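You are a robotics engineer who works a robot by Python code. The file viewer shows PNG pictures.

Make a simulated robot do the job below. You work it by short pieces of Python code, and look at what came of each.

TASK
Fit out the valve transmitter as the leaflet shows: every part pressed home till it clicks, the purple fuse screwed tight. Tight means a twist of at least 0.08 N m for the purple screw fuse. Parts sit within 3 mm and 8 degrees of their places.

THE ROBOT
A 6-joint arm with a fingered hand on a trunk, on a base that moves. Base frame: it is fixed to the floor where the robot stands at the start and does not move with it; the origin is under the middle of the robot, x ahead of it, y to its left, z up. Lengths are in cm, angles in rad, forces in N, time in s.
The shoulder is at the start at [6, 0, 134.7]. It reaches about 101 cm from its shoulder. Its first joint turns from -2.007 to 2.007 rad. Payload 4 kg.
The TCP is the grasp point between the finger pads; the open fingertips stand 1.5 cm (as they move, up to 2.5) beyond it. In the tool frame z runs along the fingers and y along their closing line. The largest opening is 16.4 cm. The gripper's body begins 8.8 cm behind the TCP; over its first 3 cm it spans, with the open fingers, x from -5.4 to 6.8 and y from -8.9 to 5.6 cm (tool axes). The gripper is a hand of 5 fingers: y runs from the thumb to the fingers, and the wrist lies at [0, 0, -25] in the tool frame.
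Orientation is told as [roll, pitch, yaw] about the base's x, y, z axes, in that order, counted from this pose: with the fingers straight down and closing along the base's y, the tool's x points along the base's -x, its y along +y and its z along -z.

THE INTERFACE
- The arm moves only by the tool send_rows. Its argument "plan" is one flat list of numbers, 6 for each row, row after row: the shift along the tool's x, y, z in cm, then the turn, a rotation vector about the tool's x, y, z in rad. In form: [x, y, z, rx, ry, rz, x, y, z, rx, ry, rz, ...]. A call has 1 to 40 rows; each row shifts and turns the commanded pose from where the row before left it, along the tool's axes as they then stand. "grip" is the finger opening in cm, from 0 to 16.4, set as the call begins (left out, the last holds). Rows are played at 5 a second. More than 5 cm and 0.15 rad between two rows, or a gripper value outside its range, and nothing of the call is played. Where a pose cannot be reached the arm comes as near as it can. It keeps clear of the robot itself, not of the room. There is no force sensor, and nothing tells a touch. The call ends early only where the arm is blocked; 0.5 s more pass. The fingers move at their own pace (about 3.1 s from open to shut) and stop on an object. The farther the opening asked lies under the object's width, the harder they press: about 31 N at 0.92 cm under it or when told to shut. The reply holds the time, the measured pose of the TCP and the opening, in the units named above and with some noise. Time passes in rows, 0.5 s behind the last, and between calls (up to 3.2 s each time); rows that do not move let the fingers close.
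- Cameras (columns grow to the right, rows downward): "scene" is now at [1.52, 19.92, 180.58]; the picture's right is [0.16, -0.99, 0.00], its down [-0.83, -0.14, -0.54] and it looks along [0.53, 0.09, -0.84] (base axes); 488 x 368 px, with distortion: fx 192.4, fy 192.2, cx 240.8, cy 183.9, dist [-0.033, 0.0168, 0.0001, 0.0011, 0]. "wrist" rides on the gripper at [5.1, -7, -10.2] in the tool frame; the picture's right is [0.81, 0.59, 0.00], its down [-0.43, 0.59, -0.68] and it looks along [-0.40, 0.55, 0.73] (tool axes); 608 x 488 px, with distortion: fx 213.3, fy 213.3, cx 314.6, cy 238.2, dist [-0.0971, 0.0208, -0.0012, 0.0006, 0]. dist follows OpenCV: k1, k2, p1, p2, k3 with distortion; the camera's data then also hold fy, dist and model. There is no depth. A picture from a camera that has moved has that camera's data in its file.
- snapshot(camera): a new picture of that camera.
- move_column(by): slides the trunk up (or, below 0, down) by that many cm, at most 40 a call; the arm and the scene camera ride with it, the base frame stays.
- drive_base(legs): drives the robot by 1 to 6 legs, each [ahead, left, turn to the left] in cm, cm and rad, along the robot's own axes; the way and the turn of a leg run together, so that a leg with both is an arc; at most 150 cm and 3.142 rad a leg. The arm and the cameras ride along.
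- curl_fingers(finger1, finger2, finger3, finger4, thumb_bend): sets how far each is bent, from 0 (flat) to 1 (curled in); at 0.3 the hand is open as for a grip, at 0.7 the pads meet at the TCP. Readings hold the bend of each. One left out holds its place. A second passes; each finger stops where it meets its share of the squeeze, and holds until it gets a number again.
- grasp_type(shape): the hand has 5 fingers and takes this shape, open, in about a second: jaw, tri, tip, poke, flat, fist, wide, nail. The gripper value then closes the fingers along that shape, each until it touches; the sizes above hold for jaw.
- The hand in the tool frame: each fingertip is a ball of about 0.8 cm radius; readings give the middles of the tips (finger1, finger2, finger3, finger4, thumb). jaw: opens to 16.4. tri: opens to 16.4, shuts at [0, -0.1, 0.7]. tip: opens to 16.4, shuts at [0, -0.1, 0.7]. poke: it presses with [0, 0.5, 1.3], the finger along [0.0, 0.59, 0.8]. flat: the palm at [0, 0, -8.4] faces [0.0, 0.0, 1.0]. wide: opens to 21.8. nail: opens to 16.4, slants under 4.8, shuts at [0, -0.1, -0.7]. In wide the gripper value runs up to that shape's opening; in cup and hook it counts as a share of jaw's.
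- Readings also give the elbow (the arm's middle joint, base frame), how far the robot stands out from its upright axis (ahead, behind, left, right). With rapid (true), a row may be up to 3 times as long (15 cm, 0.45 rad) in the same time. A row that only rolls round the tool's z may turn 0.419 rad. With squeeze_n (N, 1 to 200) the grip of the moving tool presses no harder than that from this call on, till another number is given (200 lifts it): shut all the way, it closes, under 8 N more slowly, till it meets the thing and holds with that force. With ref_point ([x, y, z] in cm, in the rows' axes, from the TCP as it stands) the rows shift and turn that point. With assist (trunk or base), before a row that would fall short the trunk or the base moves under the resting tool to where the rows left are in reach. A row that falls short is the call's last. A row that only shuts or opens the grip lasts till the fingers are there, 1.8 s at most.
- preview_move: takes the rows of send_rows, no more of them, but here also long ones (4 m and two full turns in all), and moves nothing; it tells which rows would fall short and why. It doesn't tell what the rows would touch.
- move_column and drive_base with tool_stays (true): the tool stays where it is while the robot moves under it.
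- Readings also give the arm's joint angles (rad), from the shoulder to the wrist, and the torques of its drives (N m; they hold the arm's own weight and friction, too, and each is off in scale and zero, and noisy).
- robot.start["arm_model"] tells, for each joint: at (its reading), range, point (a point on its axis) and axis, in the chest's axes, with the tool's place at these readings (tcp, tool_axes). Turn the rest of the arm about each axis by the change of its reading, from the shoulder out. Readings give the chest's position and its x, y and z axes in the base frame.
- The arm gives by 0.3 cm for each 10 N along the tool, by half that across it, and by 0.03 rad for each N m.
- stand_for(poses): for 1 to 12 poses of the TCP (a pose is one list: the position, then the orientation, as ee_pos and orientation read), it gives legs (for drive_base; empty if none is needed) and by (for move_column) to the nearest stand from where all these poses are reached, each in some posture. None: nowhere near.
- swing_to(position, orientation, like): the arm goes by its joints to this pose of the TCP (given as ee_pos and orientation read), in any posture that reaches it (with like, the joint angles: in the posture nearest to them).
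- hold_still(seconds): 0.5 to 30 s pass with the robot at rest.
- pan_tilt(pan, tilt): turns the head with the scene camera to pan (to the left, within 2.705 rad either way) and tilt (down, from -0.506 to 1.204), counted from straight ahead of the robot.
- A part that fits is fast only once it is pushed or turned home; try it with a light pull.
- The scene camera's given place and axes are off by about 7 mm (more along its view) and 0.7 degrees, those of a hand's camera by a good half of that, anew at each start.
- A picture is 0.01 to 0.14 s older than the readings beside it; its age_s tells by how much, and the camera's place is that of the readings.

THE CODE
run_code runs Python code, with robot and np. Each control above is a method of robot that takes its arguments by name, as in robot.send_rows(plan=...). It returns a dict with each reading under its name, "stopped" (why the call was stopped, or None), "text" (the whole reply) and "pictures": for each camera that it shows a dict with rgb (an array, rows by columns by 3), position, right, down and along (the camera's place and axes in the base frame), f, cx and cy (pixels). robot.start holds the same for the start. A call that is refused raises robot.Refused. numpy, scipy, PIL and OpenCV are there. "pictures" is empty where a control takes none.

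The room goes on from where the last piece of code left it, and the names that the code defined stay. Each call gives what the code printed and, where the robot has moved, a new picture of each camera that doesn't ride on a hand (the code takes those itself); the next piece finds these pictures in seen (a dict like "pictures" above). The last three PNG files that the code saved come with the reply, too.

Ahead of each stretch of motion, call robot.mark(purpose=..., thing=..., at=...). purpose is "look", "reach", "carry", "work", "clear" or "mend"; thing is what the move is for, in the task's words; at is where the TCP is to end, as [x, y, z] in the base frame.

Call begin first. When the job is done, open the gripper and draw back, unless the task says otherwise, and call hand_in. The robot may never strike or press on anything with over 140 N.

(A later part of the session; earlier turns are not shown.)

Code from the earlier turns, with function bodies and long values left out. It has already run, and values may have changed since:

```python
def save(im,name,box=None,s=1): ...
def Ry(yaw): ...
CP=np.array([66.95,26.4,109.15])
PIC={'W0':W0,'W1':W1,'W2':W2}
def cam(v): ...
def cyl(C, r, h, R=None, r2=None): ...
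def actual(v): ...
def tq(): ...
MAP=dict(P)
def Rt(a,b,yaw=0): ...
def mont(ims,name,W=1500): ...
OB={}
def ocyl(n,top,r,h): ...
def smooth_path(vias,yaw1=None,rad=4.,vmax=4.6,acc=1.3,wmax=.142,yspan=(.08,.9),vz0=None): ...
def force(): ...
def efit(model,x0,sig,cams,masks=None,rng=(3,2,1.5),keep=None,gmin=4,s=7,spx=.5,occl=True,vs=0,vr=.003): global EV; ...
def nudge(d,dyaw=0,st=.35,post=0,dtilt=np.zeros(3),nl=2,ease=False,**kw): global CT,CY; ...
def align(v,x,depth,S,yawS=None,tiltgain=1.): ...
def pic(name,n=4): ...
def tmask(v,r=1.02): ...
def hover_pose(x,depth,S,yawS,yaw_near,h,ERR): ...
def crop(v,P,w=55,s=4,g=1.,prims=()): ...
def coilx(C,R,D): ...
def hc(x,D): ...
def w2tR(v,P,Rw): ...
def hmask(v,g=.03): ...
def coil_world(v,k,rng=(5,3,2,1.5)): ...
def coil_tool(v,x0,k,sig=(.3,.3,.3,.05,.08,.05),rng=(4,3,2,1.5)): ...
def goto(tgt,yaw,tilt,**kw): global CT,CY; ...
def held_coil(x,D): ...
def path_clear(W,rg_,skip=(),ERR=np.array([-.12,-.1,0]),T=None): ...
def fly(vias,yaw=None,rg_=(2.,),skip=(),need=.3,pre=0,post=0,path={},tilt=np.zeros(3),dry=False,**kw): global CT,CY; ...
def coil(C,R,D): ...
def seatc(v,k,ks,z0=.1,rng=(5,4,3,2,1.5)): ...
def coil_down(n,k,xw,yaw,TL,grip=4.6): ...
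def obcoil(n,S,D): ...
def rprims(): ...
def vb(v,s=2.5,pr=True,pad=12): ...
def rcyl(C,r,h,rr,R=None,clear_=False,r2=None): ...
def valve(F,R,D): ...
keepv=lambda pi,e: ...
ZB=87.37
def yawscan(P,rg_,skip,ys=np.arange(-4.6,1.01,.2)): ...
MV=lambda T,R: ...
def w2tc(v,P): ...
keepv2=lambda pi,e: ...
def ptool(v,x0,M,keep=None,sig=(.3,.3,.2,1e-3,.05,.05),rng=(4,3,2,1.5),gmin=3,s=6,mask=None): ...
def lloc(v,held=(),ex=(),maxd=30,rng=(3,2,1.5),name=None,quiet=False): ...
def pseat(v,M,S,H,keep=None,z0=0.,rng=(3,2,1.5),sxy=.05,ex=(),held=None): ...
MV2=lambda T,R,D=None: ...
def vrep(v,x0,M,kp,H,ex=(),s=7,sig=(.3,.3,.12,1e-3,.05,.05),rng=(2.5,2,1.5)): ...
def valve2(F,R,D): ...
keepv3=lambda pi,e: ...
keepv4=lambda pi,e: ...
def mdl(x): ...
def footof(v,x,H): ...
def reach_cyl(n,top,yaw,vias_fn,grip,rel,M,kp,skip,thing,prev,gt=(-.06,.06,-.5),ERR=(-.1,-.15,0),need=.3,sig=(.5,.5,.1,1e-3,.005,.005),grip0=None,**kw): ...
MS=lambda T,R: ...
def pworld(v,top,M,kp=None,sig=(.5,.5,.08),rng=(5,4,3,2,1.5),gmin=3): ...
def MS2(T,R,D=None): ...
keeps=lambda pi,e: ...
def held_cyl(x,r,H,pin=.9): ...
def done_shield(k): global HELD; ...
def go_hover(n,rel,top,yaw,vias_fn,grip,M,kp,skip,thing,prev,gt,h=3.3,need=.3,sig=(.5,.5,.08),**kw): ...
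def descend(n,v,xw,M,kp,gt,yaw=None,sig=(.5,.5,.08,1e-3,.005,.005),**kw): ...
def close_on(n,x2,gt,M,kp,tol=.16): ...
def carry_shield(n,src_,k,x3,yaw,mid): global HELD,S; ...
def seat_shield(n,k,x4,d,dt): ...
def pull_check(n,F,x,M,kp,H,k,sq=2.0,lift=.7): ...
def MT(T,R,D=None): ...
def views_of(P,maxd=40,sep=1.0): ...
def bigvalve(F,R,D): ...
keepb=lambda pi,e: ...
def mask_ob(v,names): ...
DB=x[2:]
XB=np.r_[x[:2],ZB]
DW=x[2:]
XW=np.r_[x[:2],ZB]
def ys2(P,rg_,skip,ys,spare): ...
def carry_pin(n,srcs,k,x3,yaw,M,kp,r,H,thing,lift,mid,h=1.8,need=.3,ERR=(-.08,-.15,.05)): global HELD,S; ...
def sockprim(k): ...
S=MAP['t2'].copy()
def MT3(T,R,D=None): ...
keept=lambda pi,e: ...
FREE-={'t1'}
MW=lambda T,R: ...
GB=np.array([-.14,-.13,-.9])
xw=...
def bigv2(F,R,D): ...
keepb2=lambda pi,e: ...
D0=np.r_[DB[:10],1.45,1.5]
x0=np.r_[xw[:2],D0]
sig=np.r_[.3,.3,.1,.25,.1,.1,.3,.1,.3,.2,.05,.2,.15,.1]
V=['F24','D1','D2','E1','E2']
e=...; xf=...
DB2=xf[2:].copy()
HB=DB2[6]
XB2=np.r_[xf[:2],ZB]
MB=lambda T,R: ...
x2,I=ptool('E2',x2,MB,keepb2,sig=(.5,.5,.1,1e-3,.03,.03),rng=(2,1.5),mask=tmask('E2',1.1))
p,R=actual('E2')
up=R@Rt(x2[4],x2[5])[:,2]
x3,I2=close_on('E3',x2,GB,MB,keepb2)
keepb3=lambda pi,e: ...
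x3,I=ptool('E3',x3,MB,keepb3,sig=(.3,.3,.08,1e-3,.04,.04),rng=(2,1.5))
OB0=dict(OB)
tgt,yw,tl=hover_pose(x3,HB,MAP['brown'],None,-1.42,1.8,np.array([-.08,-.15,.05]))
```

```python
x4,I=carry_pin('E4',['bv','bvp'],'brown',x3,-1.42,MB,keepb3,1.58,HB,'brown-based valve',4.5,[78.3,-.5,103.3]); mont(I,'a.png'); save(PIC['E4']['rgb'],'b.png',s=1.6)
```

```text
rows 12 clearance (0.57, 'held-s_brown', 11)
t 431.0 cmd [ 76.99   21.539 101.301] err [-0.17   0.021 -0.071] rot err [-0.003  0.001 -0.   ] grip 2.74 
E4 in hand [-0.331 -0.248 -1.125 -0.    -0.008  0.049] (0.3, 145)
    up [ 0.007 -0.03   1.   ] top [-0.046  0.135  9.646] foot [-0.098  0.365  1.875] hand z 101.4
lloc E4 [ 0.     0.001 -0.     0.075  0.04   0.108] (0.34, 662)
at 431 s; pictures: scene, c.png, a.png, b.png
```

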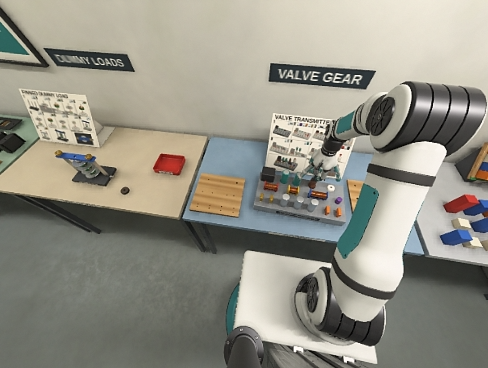

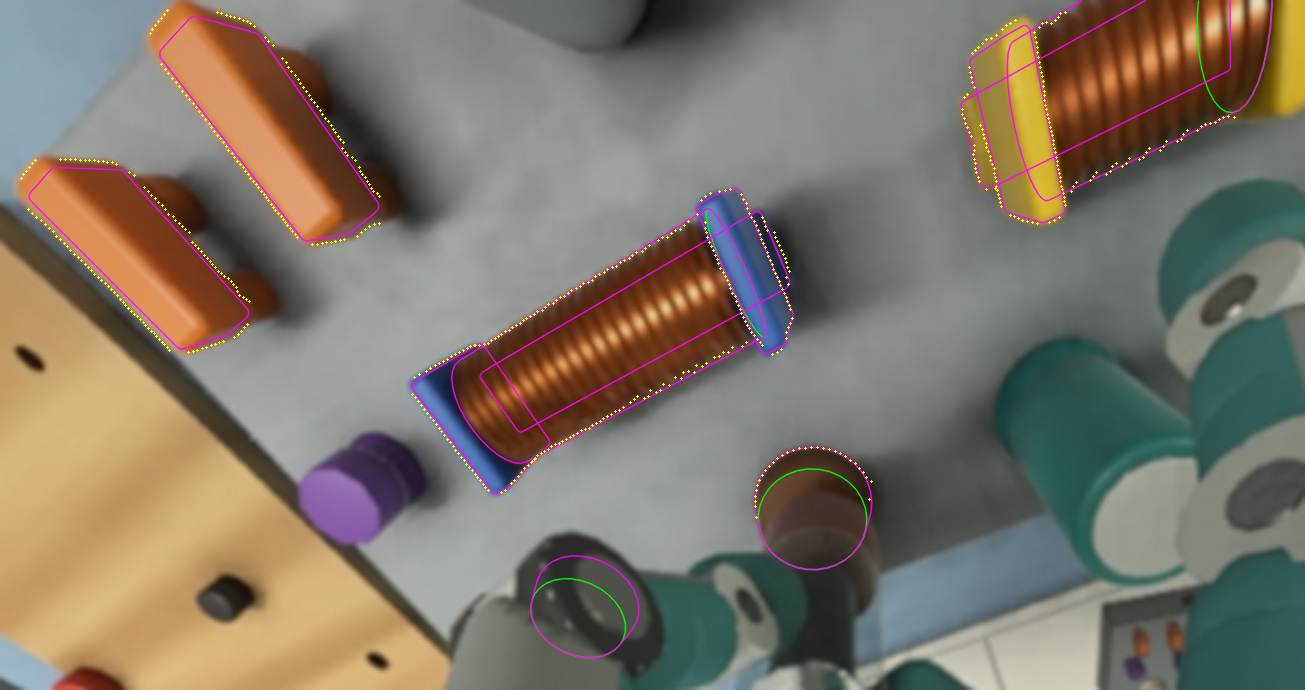

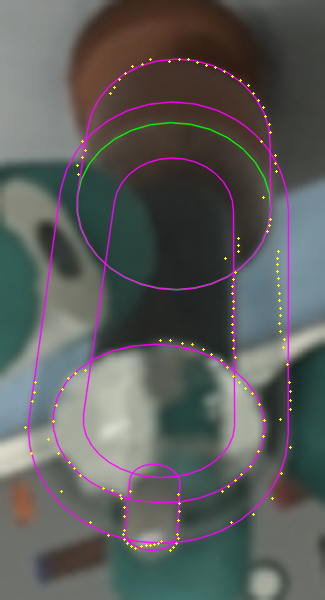

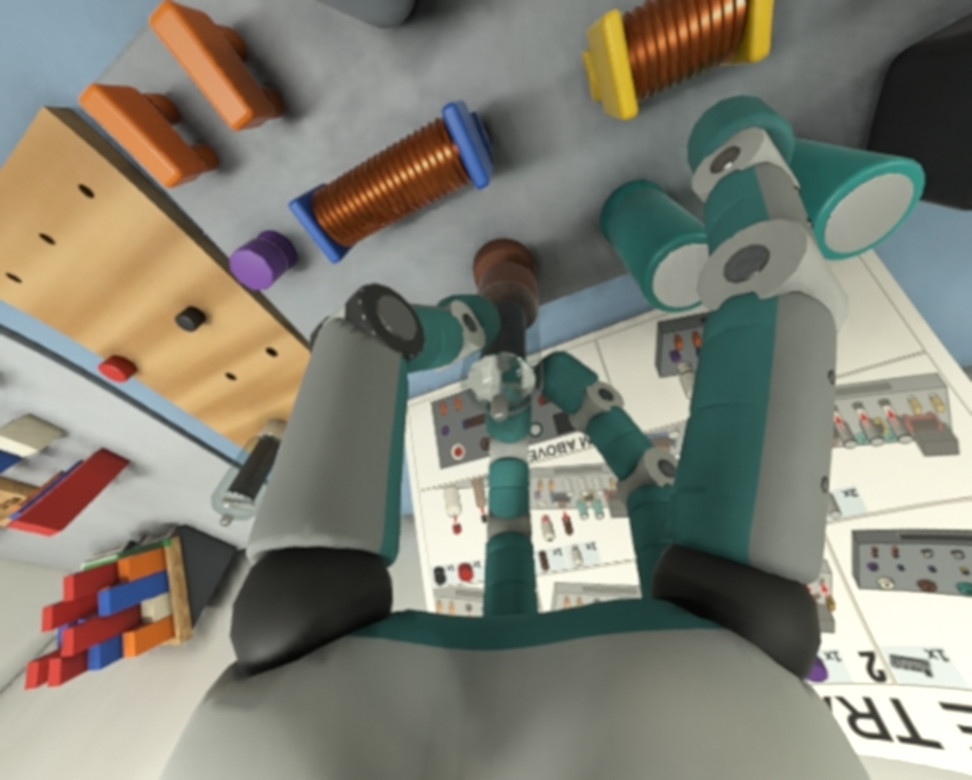

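```python
d,dy,dt=align('E4',x4,HB,S+[-.025,.02,.07],tiltgain=.85)
robot.mark(purpose='work',thing='brown-based valve',at=[float(a) for a in CP+d])
nudge(d+[-.03,0,.55],dtilt=dt,ease=True);print(force());pic('E5')
x5,I=vrep('E5',x4,MB,keepb3,HB,['brown'],sig=(.3,.3,.06,1e-3,.04,.04),rng=(3,2,1.5),s=6);mont(I+[crop('E5',S+[0,0,1],w=40,s=8,g=1.6)],'a.png')
```

```text
to go [ 0.035 -0.178 -1.809] dyaw 0 dtilt [-0.025 -0.006  0.   ]
t 432.5 cmd [ 76.995  21.361 100.042] err [-0.115  0.059  0.168] rot err [-0.     0.005  0.001] grip 2.76 
  force on hand [-1.4  0.9  6.1] lag [0.055 0.038 0.239] tq [-0.45, -17.43, -0.1, -6.4, -0.02, -0.37, 0.29]
[-1.381  0.85   6.117]
E5 in hand [-0.408 -0.191 -1.141 -0.     0.007  0.065] (0.27, 146)
    up [ 0.023 -0.02   1.   ] top [ 0.058 -0.051  8.523] foot [-0.122  0.106  0.753] hand z 100.25
at 432 s; pictures: scene, a.png
```

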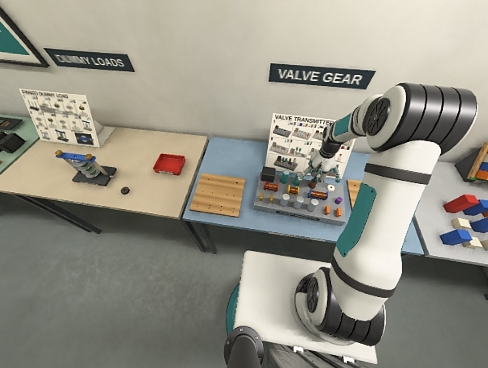

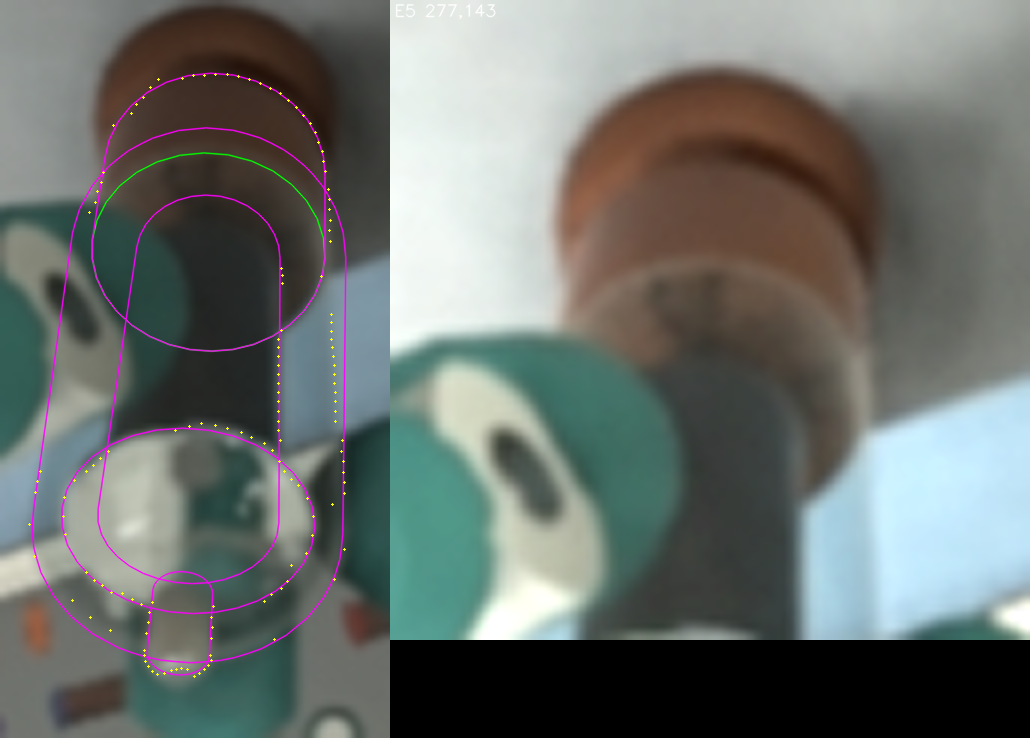

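```python
nudge([-.16,.13,-1.36],st=.35,ease=True,post=1);F=force();pic('E6')
x6,I=vrep('E6',x5+[.05,-.04,-.05,0,-.015,-.02],MB,keepb3,HB,['brown'],sig=(.3,.3,.12,1e-3,.04,.04),rng=(3,2,1.5),s=6);mont(I+[crop('E6',S+[0,0,1],w=40,s=8,g=1.6)],'a.png')
```

```text
t 433.8 cmd [76.835 21.491 98.682] err [-0.035  0.009  0.898] rot err [-0.002 -0.     0.002] grip 2.83 
  force on hand [-2.4 -0.3 23.4] lag [ 0.135 -0.012  0.969] tq [-1.36, -9.76, -0.17, -1.05, 0.25, -0.69, 0.32]
E6 in hand [-0.366 -0.237 -1.234 -0.    -0.002  0.045] (0.27, 146)
    up [ 0.002 -0.002  1.   ] top [-0.113  0.092  7.953] foot [-0.13   0.109  0.179] hand z 99.59
at 434 s; pictures: scene, a.png
```

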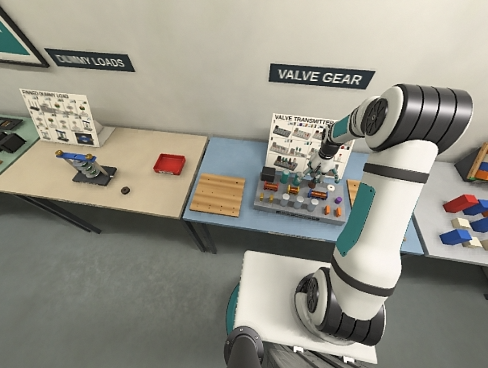

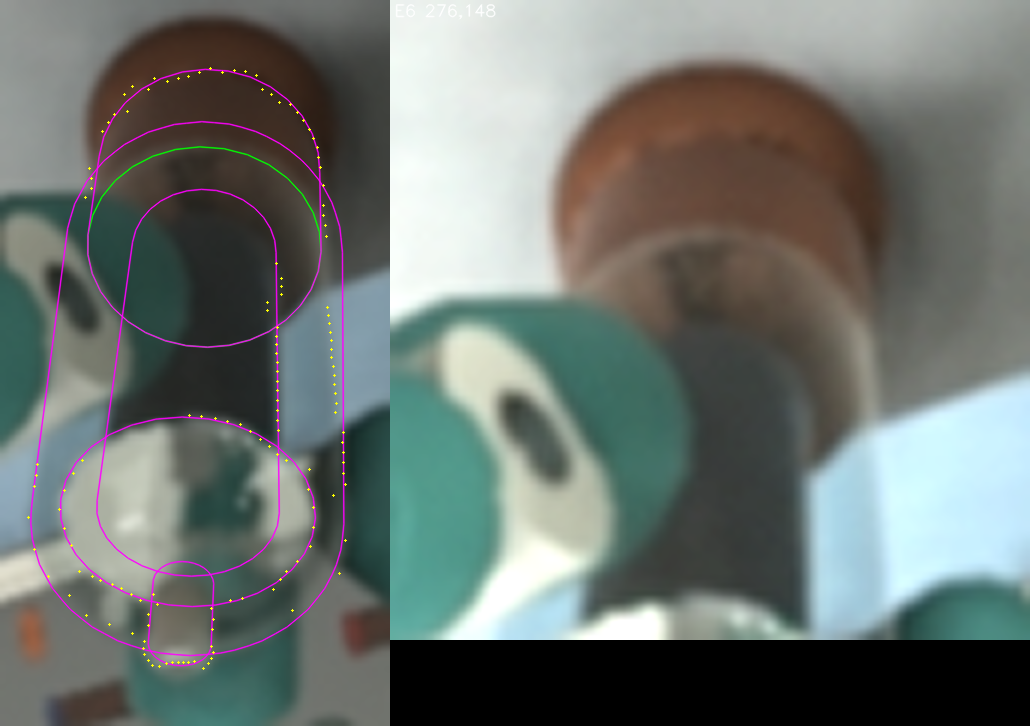

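```python
nudge([0,0,-.22],st=.25,post=1);F=force();pic('E7')
x7,I=vrep('E7',x6,MB,keepb3,HB,['brown'],sig=(.3,.3,.12,1e-3,.04,.04),rng=(2,1.5),s=6);mont([crop(v,S+[0,0,1],w=30,s=8,g=1.6) for v in('E5','E6','E7')],'a.png')
```

```text
t 434.3 cmd [76.835 21.491 98.462] err [-0.045  0.019  1.098] rot err [-0.004 -0.003 -0.001] grip 2.88 
  force on hand [-2.1 -0.9 25.3] lag [ 0.125 -0.002  1.169] tq [-1.22, -7.7, -0.56, -0.96, 0.43, -0.54, 0.25]
E7 in hand [-0.373 -0.236 -1.284 -0.    -0.001  0.049] (0.28, 145)
    up [ 0.002 -0.005  1.   ] top [-0.129  0.089  7.97 ] foot [-0.145  0.128  0.196] hand z 99.56
at 434 s; pictures: scene, a.png
```

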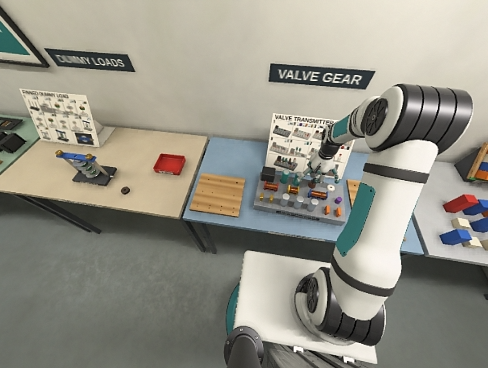

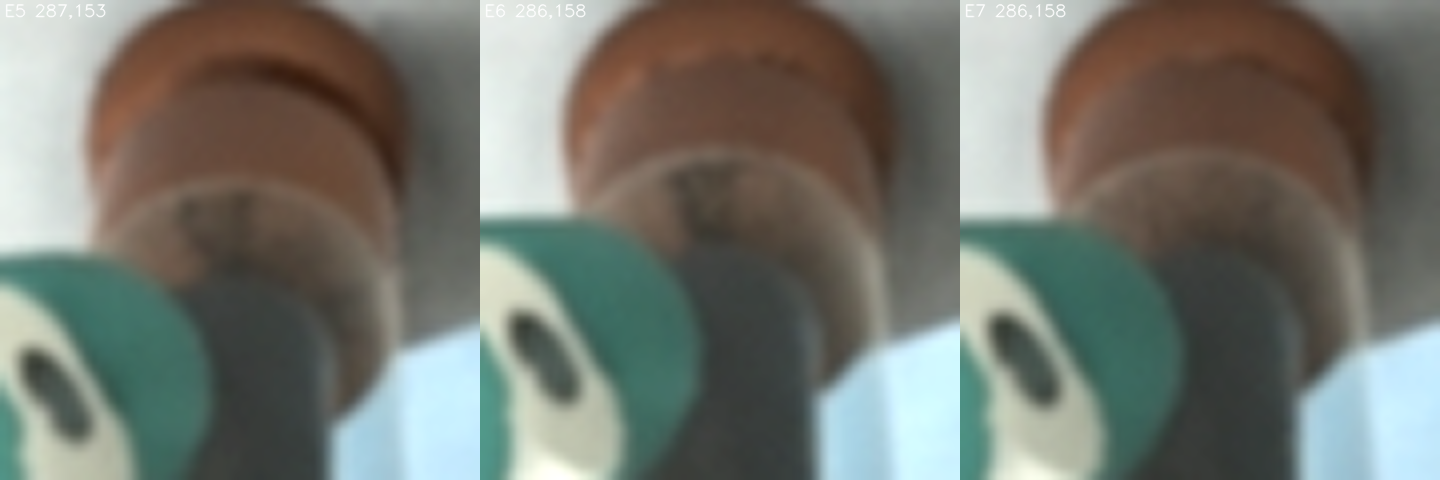

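```python
F[2]=27.5
I=pull_check('E8',F,x7,MB,keepb3,HB,'brown',sq=2.2);mont(I+[crop(v,S+[0,0,1],w=30,s=6,g=1.6) for v in('E8a','E8b')],'a.png')
```

```text
t 436.0 cmd [76.835 21.491 99.362] err [-0.065 -0.021  0.028] rot err [-0.001  0.006  0.001] grip 2.65 
  force on hand [-1.2  1.7  6.2] lag [ 0.105 -0.042  0.099] tq [0.18, -18.01, -0.52, -6.02, -0.15, -0.39, 0.19]
t 437.3 cmd [ 76.835  21.491 100.062] err [-0.055  0.009 -0.192] rot err [-0.001  0.004  0.001] grip 2.68 
  force on hand [ 0.4  0.1 -2.2] lag [ 0.115 -0.012 -0.121] tq [-1.37, -21.06, -0.27, -8.04, -0.04, 0.11, 0.23]
[[10.37, -3.38, -0.38], [1.21, 1.52, 0.54], [-1.35, 1.79, 0.85], [-10.37, -3.34, -0.33], [0.03, -2.28, 0.77]]
E8a in hand [-0.392 -0.264 -1.428 -0.     0.002  0.052] (0.22, 157)
    up [ 0.013 -0.011  1.   ] top [-0.077  0.054  7.984] foot [-0.175  0.138  0.211] hand z 99.43
E8b in hand [-0.333 -0.267 -1.057 -0.     0.006  0.049] (0.24, 151)
    up [ 0.019 -0.005  1.   ] top [-0.112  0.097  8.065] foot [-0.258  0.137  0.292] hand z 99.88
at 437 s; pictures: scene, a.png
```

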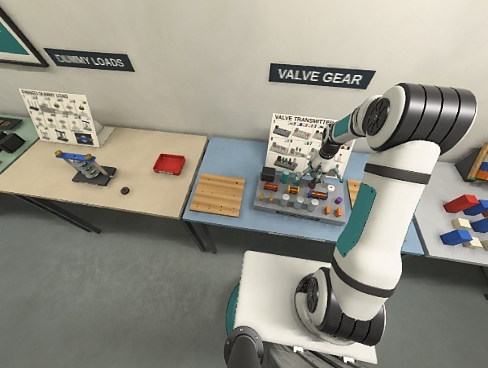

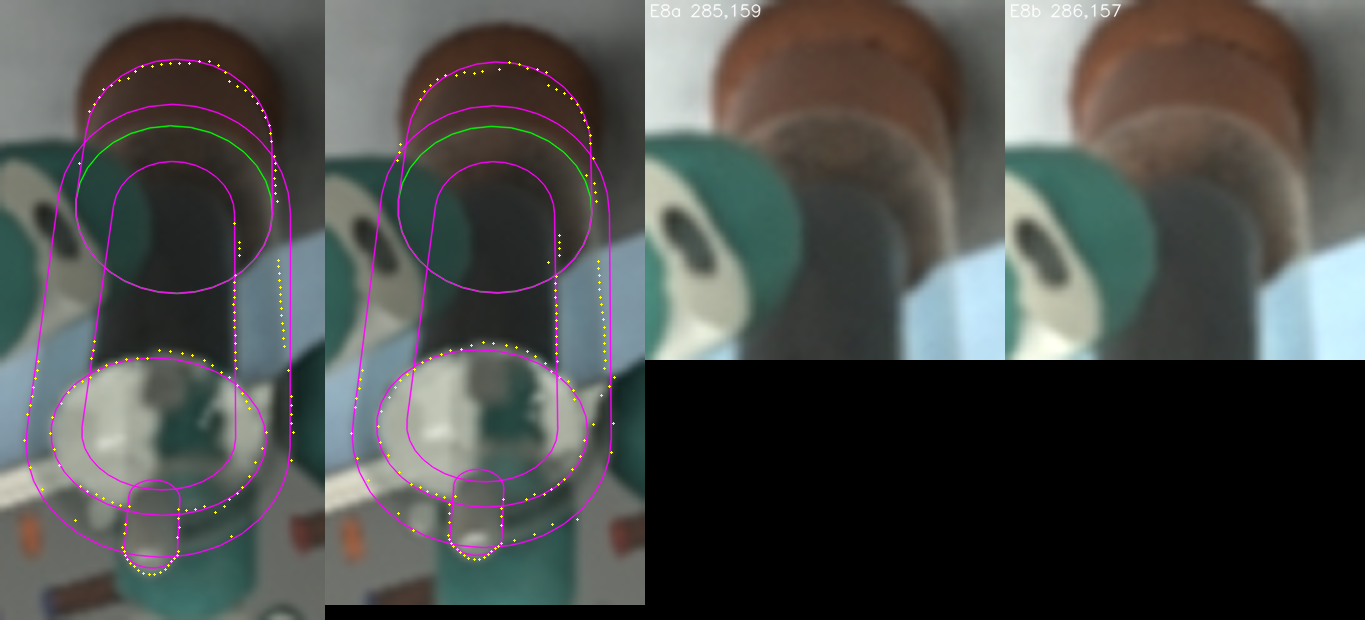

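```python
HELD=None;FREE-={'brown'};ocyl('p_bv',MAP['brown']+[0,0,HB+.05],1.6,HB+1.1);ocyl('p_bvp',MAP['brown']+[0,0,HB+1.],.35,1)
vs=views_of(XW+[0,0,5],maxd=36);print(vs)
mont([crop(v,XW+[0,0,6],w=55,s=3) for v in [v for v,_ in vs]+['E2','D2']],'a.png')
```

```text
[('S1', 31), ('S2', 29), ('S3', 27), ('T1', 32), ('T2', 30), ('U1', 23), ('U2', 20), ('C1', 25), ('C2', 23), ('D2', 19), ('E1', 23), ('E2', 21)]
at 437 s; pictures: a.png
```

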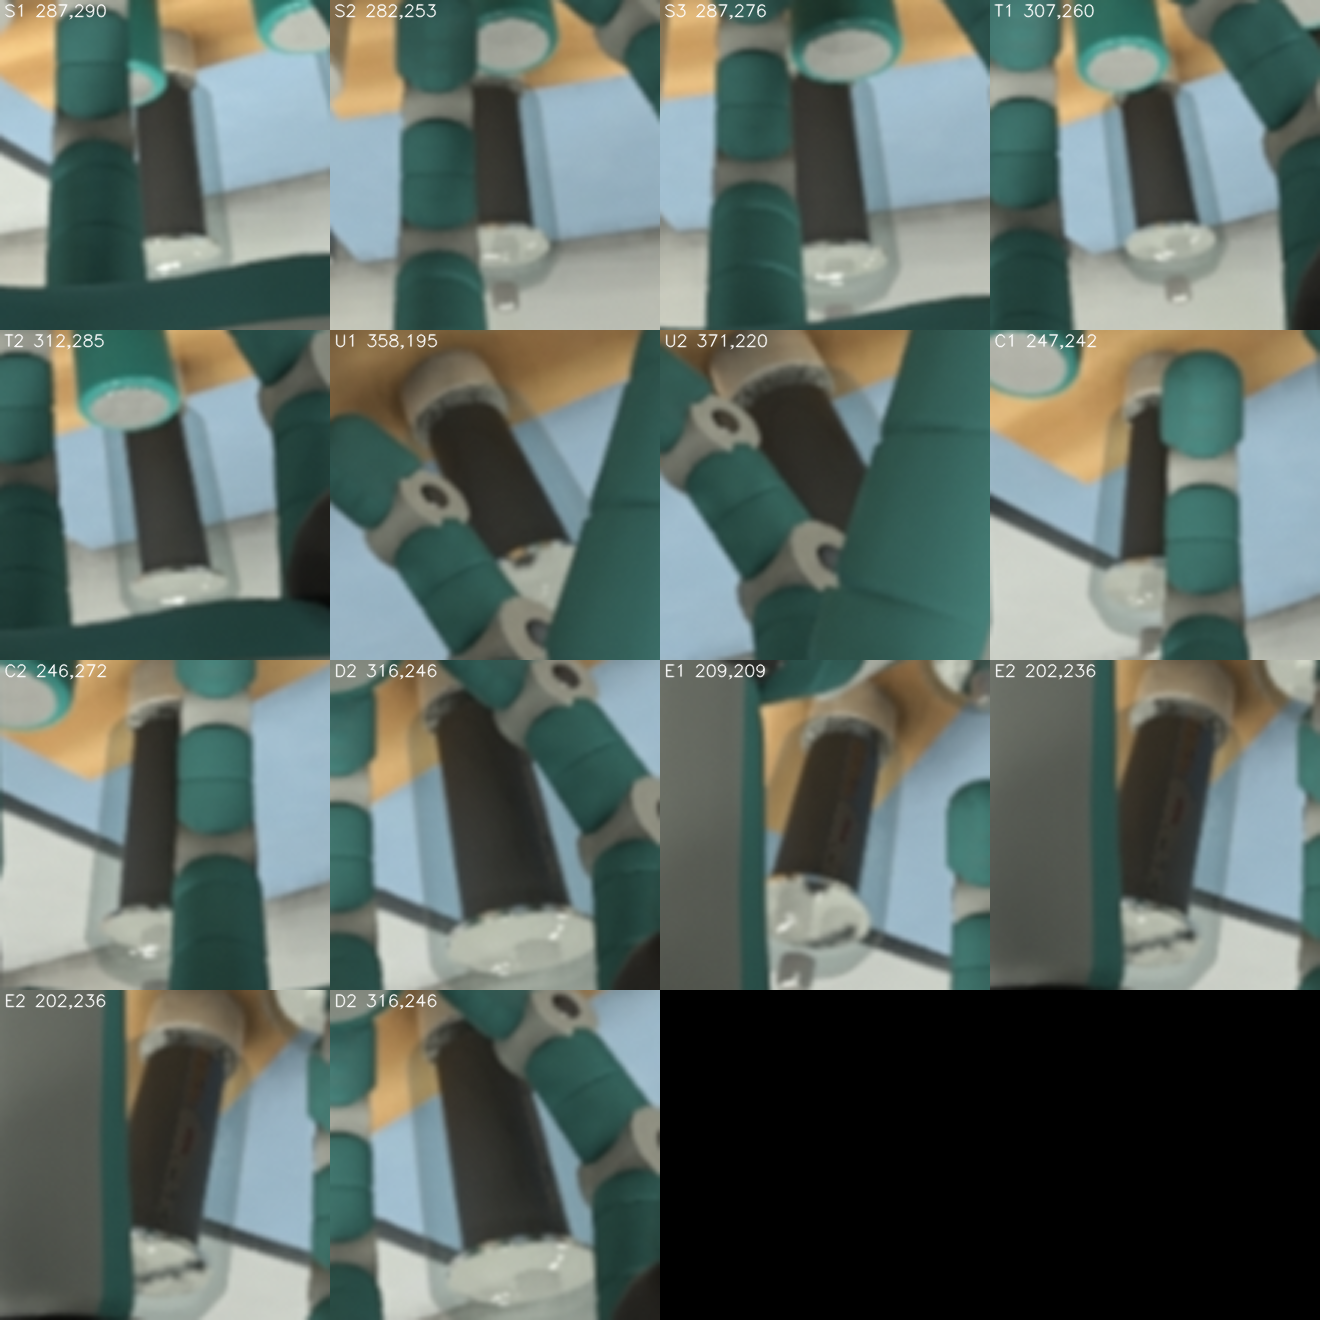

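```python
D0=np.r_[DW[:10],2.27,1.7]
x0=np.r_[XW[:2]+(XB2-XB)[:2],D0];sig=np.r_[.3,.3,.1,.25,.1,.1,.3,.1,.3,.2,.05,.2,.15,.1]
V=['T1','U1','C1','D1','D2','E1','E2']
xf,e,I=efit3(lambda x:bigv2([x[0],x[1],ZB],np.eye(3),x[2:]),x0,sig,[cam(v) for v in V],masks=[hmask(v) for v in V],rng=(3,2,1.5,1.2),keep=keepb2,vs=.1,vr=.003,s=4,gmin=2)
print(xf,e,EV);mont(I,'a.png')
DW2=xf[2:].copy();HW=DW2[6];XW2=np.r_[xf[:2],ZB];MW=lambda T,R:bigv2(np.array(T)-R[:,2]*HW,R,DW2)
GW=np.array([-.14,-.13,-1.0]);topW=XW2+[0,0,HW];Ph=topW-Ry(-1.42)@GW+[.08,.15,3.3]
for vf in [lambda Ph:[CP+[0,0,4.4],[78.,1,104.8],Ph+[-.4,.8,3.6],Ph],lambda Ph:[CP+[0,0,4.4],[78.5,-4,104.8],Ph+[-.4,.4,3.],Ph]]:
    W=smooth_path(vf(Ph),-1.42);print(len(W))
    print([path_clear([w],(5.9/2+.8,),['rboard'])[:2] for w in W])
```

```text
[ 83.585 -11.879   1.655   2.299   1.328   1.809   9.45    2.277  10.66    0.943   0.48    0.886   2.253   1.715] (0.12, 1075) [[-0.     0.001  0.    -0.003  0.016 -0.01 ]
 [ 0.001  0.     0.    -0.008  0.026  0.004]
 [-0.     0.001 -0.001 -0.044 -0.034  0.013]
 [-0.001 -0.     0.     0.018 -0.     0.019]
 [-0.001 -0.002  0.     0.006  0.012  0.047]
 [ 0.     0.    -0.    -0.008 -0.029 -0.016]
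 [-0.     0.     0.     0.028  0.007 -0.034]]
13
[(1.11, 'p_bv'), (1.72, 'p_bv'), (2.34, 'p_bvp'), (2.92, 'p_bv'), (3.65, 'p_bv'), (3.62, 'leaflet'), (3.97, 'leaflet'), (2.68, 'leaflet'), (4.15, 'leaflet'), (3.45, 'wvp'), (2.67, 'wv'), (1.55, 'wv'), (1.14, 'wv')]
13
[(1.11, 'p_bv'), (1.73, 'p_bv'), (2.36, 'p_bvp'), (2.85, 'p_bv'), (3.61, 'p_bv'), (3.47, 'leaflet'), (4.19, 'leaflet'), (3.76, 'leaflet'), (4.1, 'wvp'), (3.07, 'wvp'), (2.65, 'wv'), (1.56, 'wv'), (1.14, 'wv')]
at 437 s; pictures: a.png
```

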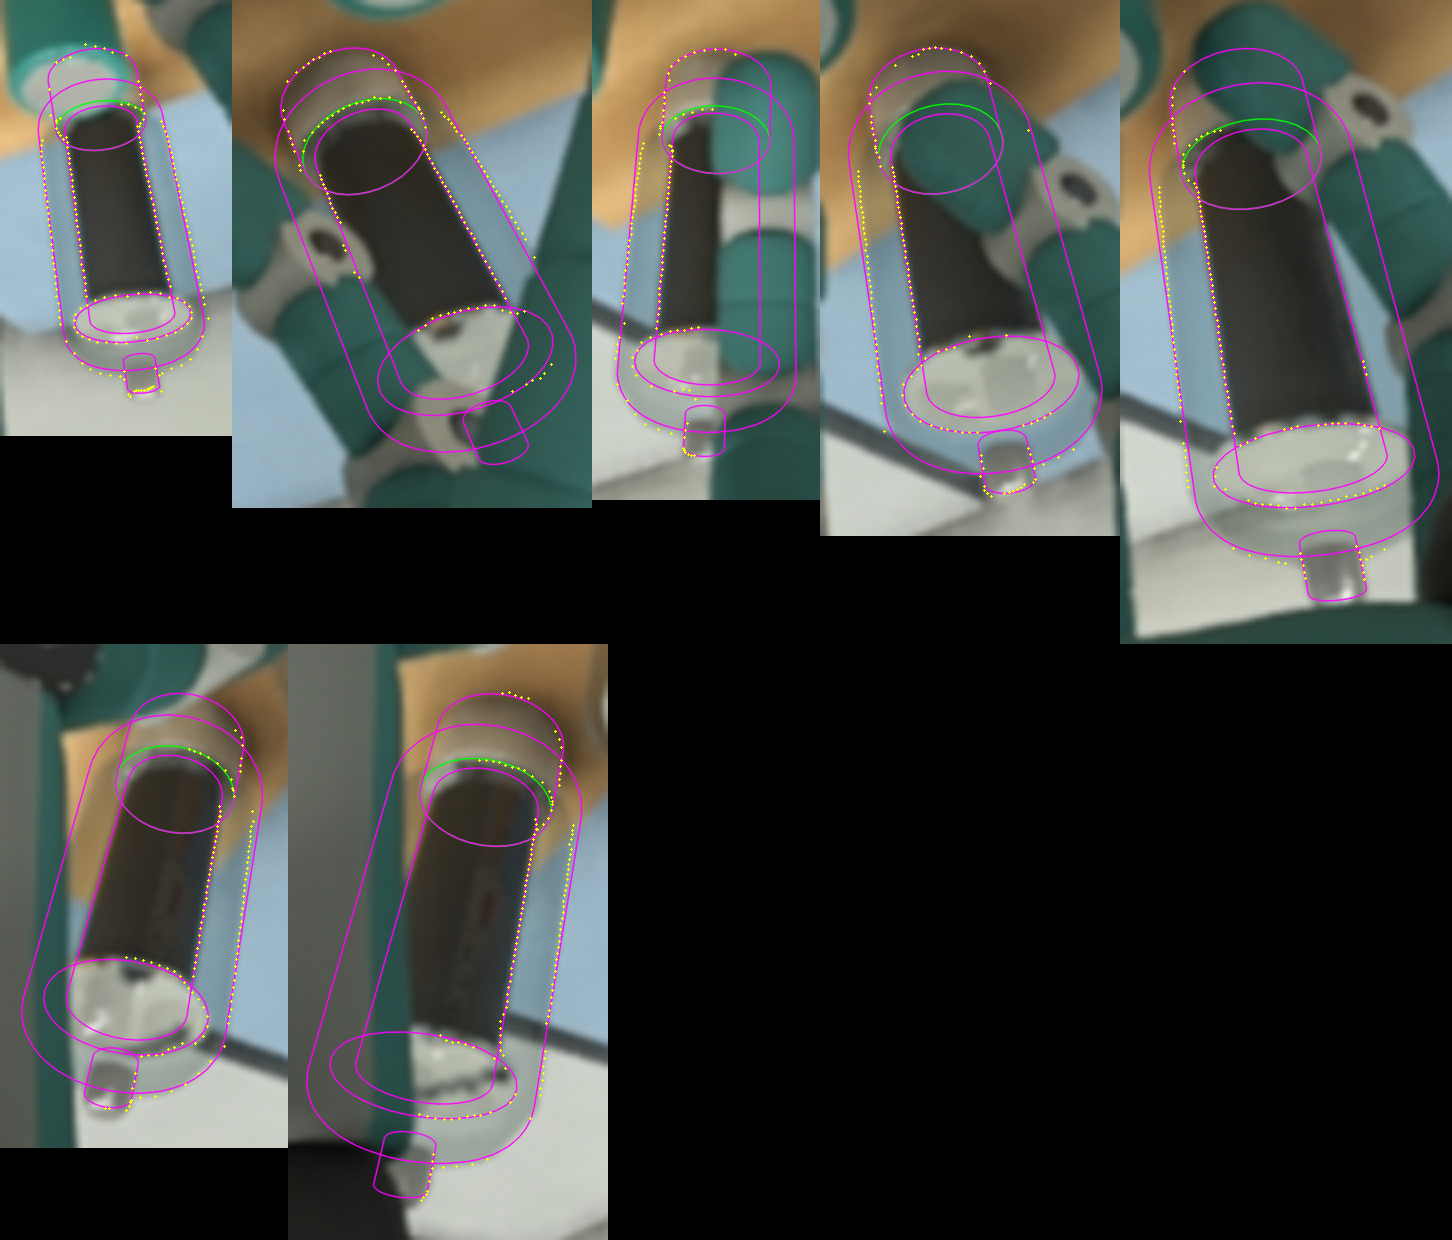

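```python
GW=np.array([-.14,-.13,-1.15])
ocyl('wv',topW,2.3,HW);ocyl('wvp',topW+[0,0,1],.5,1)
xw,I=go_hover('H1','E9',topW,-1.42,lambda Ph:[CP+[0,0,4.4],[78.5,-4,104.8],Ph+[-.4,.4,3.2],Ph],5.9,MW,keepb3,['rboard'],'white-based valve','brown-based valve',GW)
mont(I+[crop('E9',S+[0,0,5],w=60,s=5,g=1.3)],'a.png');save(PIC['H1']['rgb'],'b.png',s=1.6)
```

```text
t 439.1 cmd [ 76.835  21.491 100.062] err [-0.065  0.049 -0.042] rot err [-0.001  0.006  0.001] grip 5.82 
rows 13 clearance (1.08, 'wv', 12)
t 442.9 cmd [ 83.773 -11.571 100.18 ] err [ 0.077 -0.169  0.02 ] rot err [-0.004  0.004  0.002] grip 5.82 
H1 world [ 83.613 -11.946  98.068] moved [ 0.027 -0.066  0.038] (0.3, 175)
at 443 s; pictures: scene, a.png, b.png
```

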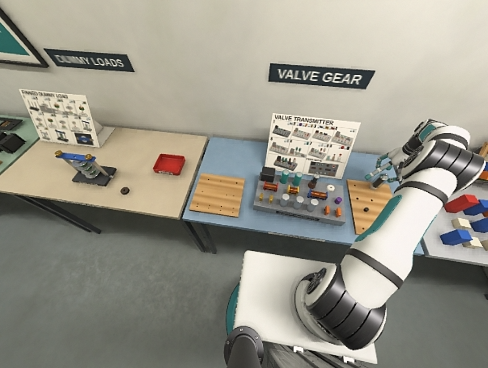

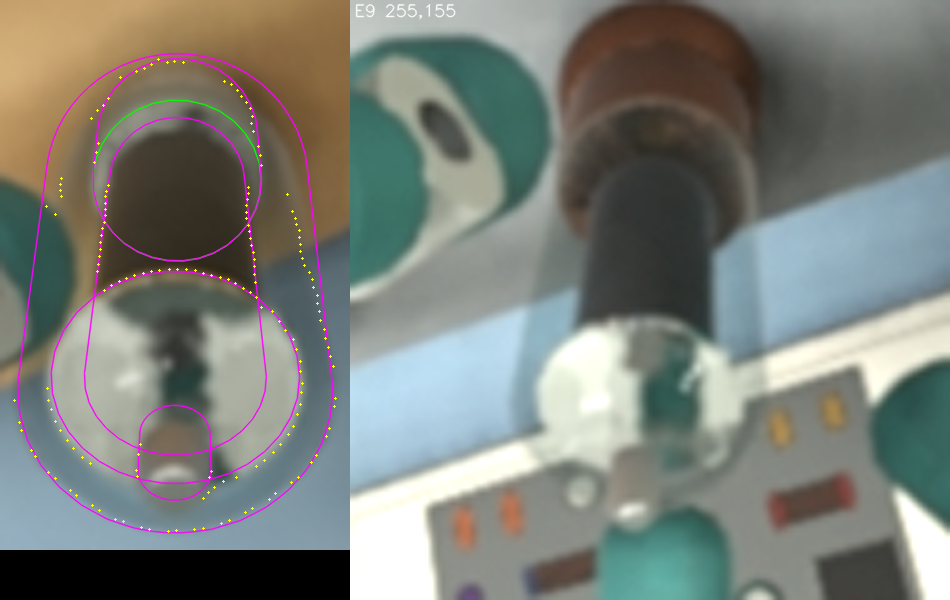

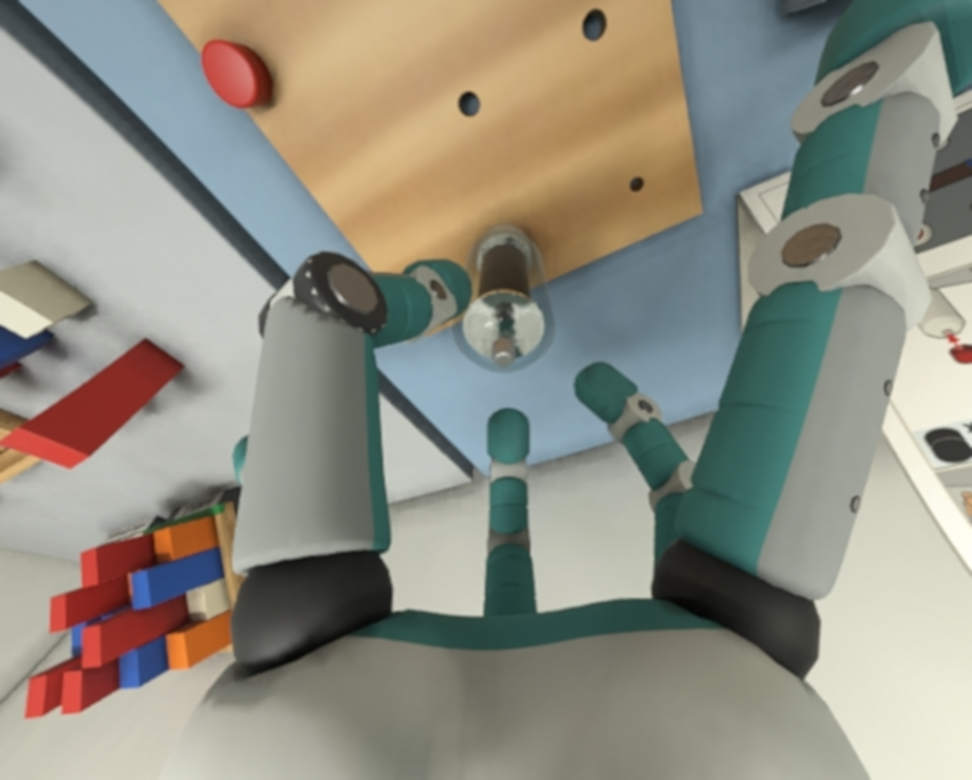

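```python
x2,I=descend('H2','H1',xw,MW,keepb3,GW)
p,R=actual('H2');up=R@Rt(x2[4],x2[5])[:,2];print('up',up,'foot',p+R@x2[:3]-up*HW-XW2)
mont(I+[crop('H2',xw-[0,0,4],w=60,s=6)],'a.png')
```

```text
t 444.2 cmd [ 83.743 -11.629  96.883] err [ 0.077 -0.051 -0.133] rot err [-0.004  0.004  0.002] grip 5.82 
H2 in hand [-0.175 -0.268 -1.271  0.    -0.01  -0.002] (0.31, 213)
up [-0.007  0.003  1.   ] foot [ 0.033 -0.044  0.011]
at 444 s; pictures: scene, a.png
```

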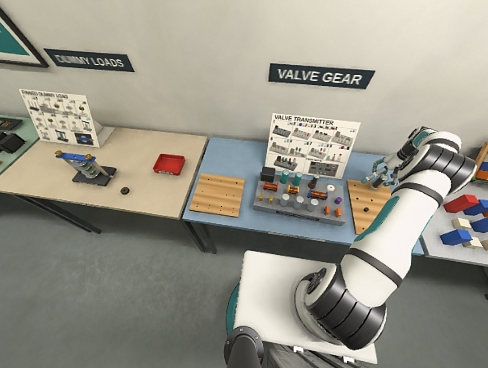

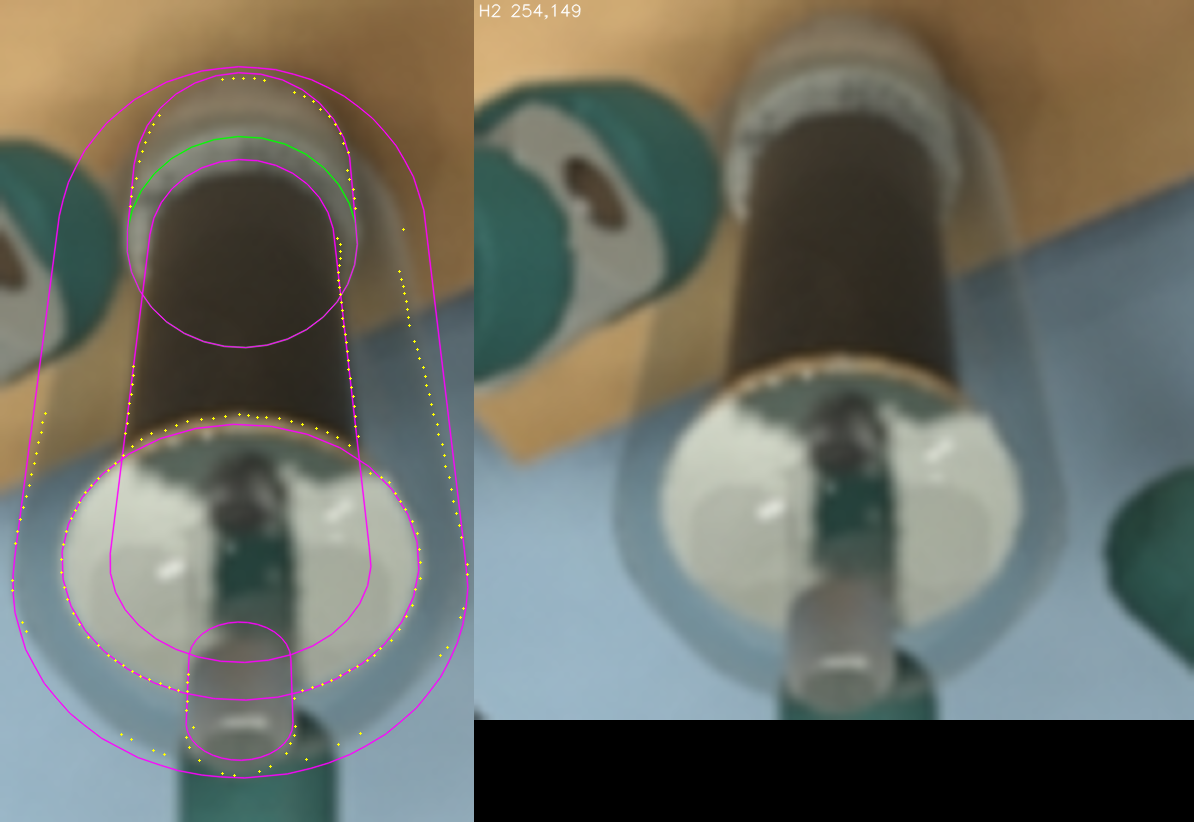

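```python
def bigv3(F,R,D):
    rb,hb,rc,hc,rg_,hg,tg,H,rp,hp,rb2=D;F=np.array(F);z=R[:,2]
    return [cyl(F+z*hb,rb,hb,R,rb2),cyl(F+z*(hg-tg),rc,hg-tg-hc,R),rcyl(F+z*(hg+tg/2),rg_,tg,tg/2,R),rcyl(F+z*(H+hp),rp,hp,.04,R)]
keepw=lambda pi,e: not((pi==1 and e[0]==e[2]=='t') or (pi==3 and e[0]==e[2]=='b') or (pi==0 and e[0]==e[2]=='t'))
D0=np.array([1.655,2.3,1.328,2.8,1.809,9.45,.22,HW,.48,.886,1.715])
x0=np.r_[XW2[:2],D0];sig=np.r_[.1,.1,.1,.02,.1,.4,.1,.3,.1,1e-3,.05,.2,.1]
V=['T1','U1','D1','D2','E1','E2','H1','H2']
xf,e,I=efit3(lambda x:bigv3([x[0],x[1],ZB],np.eye(3),x[2:]),x0,sig,[cam(v) for v in V],masks=[hmask(v) for v in V],rng=(3,2,1.5,1.2),keep=keepw,vs=.1,vr=.003,s=4,gmin=2)
print(xf,e,EV);mont(I,'a.png')
```

```text
[ 83.598 -11.911   1.697   2.3     1.332   2.663   1.866   9.438   0.102  10.66    0.483   0.851   1.68 ] (0.18, 933) [[-0.     0.001  0.    -0.013  0.009 -0.002]
 [ 0.001  0.     0.    -0.004  0.007 -0.007]
 [-0.001 -0.001 -0.     0.01  -0.026  0.02 ]
 [-0.001 -0.002 -0.    -0.01  -0.     0.054]
 [ 0.     0.001 -0.    -0.008 -0.007 -0.001]
 [-0.     0.     0.     0.027  0.009 -0.039]
 [ 0.001  0.001  0.    -0.02   0.043 -0.108]
 [ 0.001  0.002 -0.     0.005 -0.003  0.085]]
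at 444 s; pictures: a.png
```

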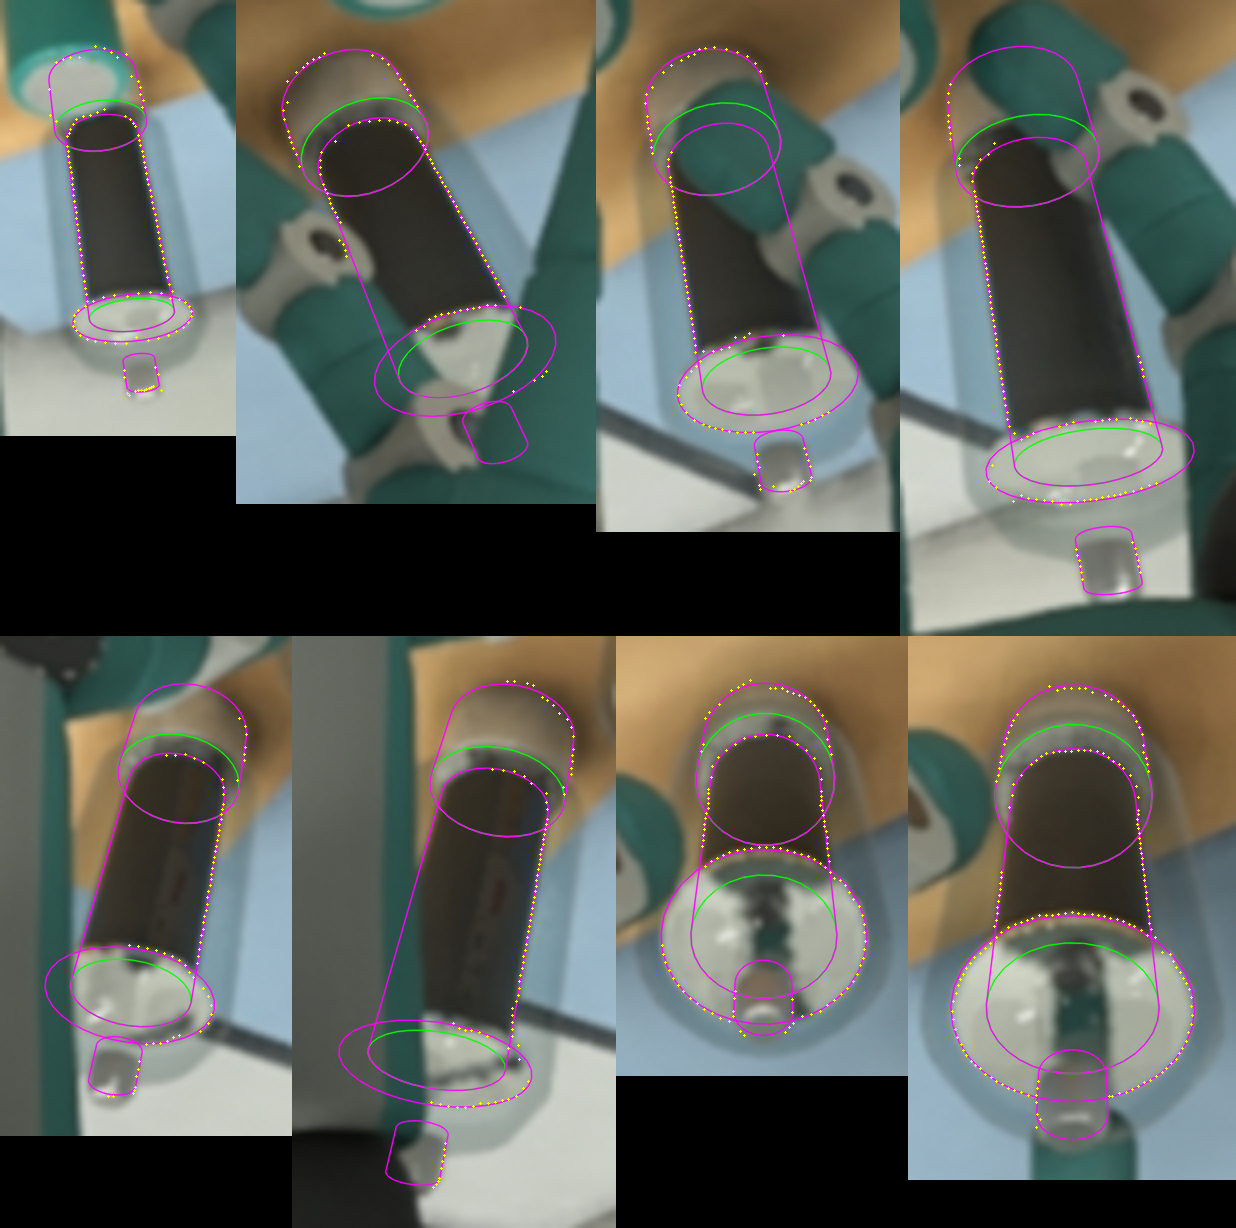

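```python
DW3=xf[2:].copy();XW2=np.r_[xf[:2],ZB];MW=lambda T,R:bigv3(np.array(T)-R[:,2]*HW,R,DW3)
x2,I=ptool('H2',x2,MW,keepw,sig=(.5,.5,.1,1e-3,.03,.03),rng=(2,1.5),mask=tmask('H2',1.1))
p,R=actual('H2');up=R@Rt(x2[4],x2[5])[:,2];print('up',up,'foot',p+R@x2[:3]-up*HW-XW2)
x3,I2=close_on('H3',x2,GW,MW,keepw);mont(I+I2,'a.png')
OB0=dict(OB);OB.pop('wv');OB.pop('wvp')
HELD=held_cyl(x3,2.28,HW,pin=1.2)
tgt,yw,tl=hover_pose(x3,HW,MAP['white'],None,-1.35,1.8,np.array([-.08,-.15,.05]));print(tgt,yw,tl)
for vias in [[CP+[0,0,4.5],[79,-5,105.8],tgt+[0,-3,2.3],tgt+[0,0,1.7],tgt]]:
    W=smooth_path(vias,yw);print(len(W),[path_clear([w],(3.08,),['rboard'])[:2] for w in W])
OB.update(OB0)
```

```text
H2 in hand [-0.176 -0.25  -1.219  0.    -0.012 -0.003] (0.18, 182)
up [-0.009  0.004  1.   ] foot [ 0.059 -0.021 -0.041]
t 445.7 cmd [ 83.743 -11.629  96.883] err [ 0.087 -0.041 -0.153] rot err [-0.004  0.004  0.002] grip 3.96 
[[10.67, -3.54, -0.6], [1.51, 2.21, 0.69], [-1.74, 2.41, 0.59], [-10.74, -3.51, -0.67], [0.02, -2.58, 0.66]]
H3 in hand [-0.287  0.052 -1.271  0.     0.016  0.001] (0.22, 168)
[ 76.25   12.553 104.019] -1.35 [ 0.006 -0.018  0.   ]
11 [(8.61, 'leaflet'), (8.53, 'leaflet'), (6.87, 'leaflet'), (4.71, 'leaflet'), (4.16, 'leaflet'), (4.28, 'leaflet'), (3.91, 'held-chassis'), (2.98, 'held-s_white'), (2.29, 'held-s_white'), (1.11, 'held-s_white'), (0.54, 'held-s_white')]
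at 446 s; pictures: scene, a.png
```

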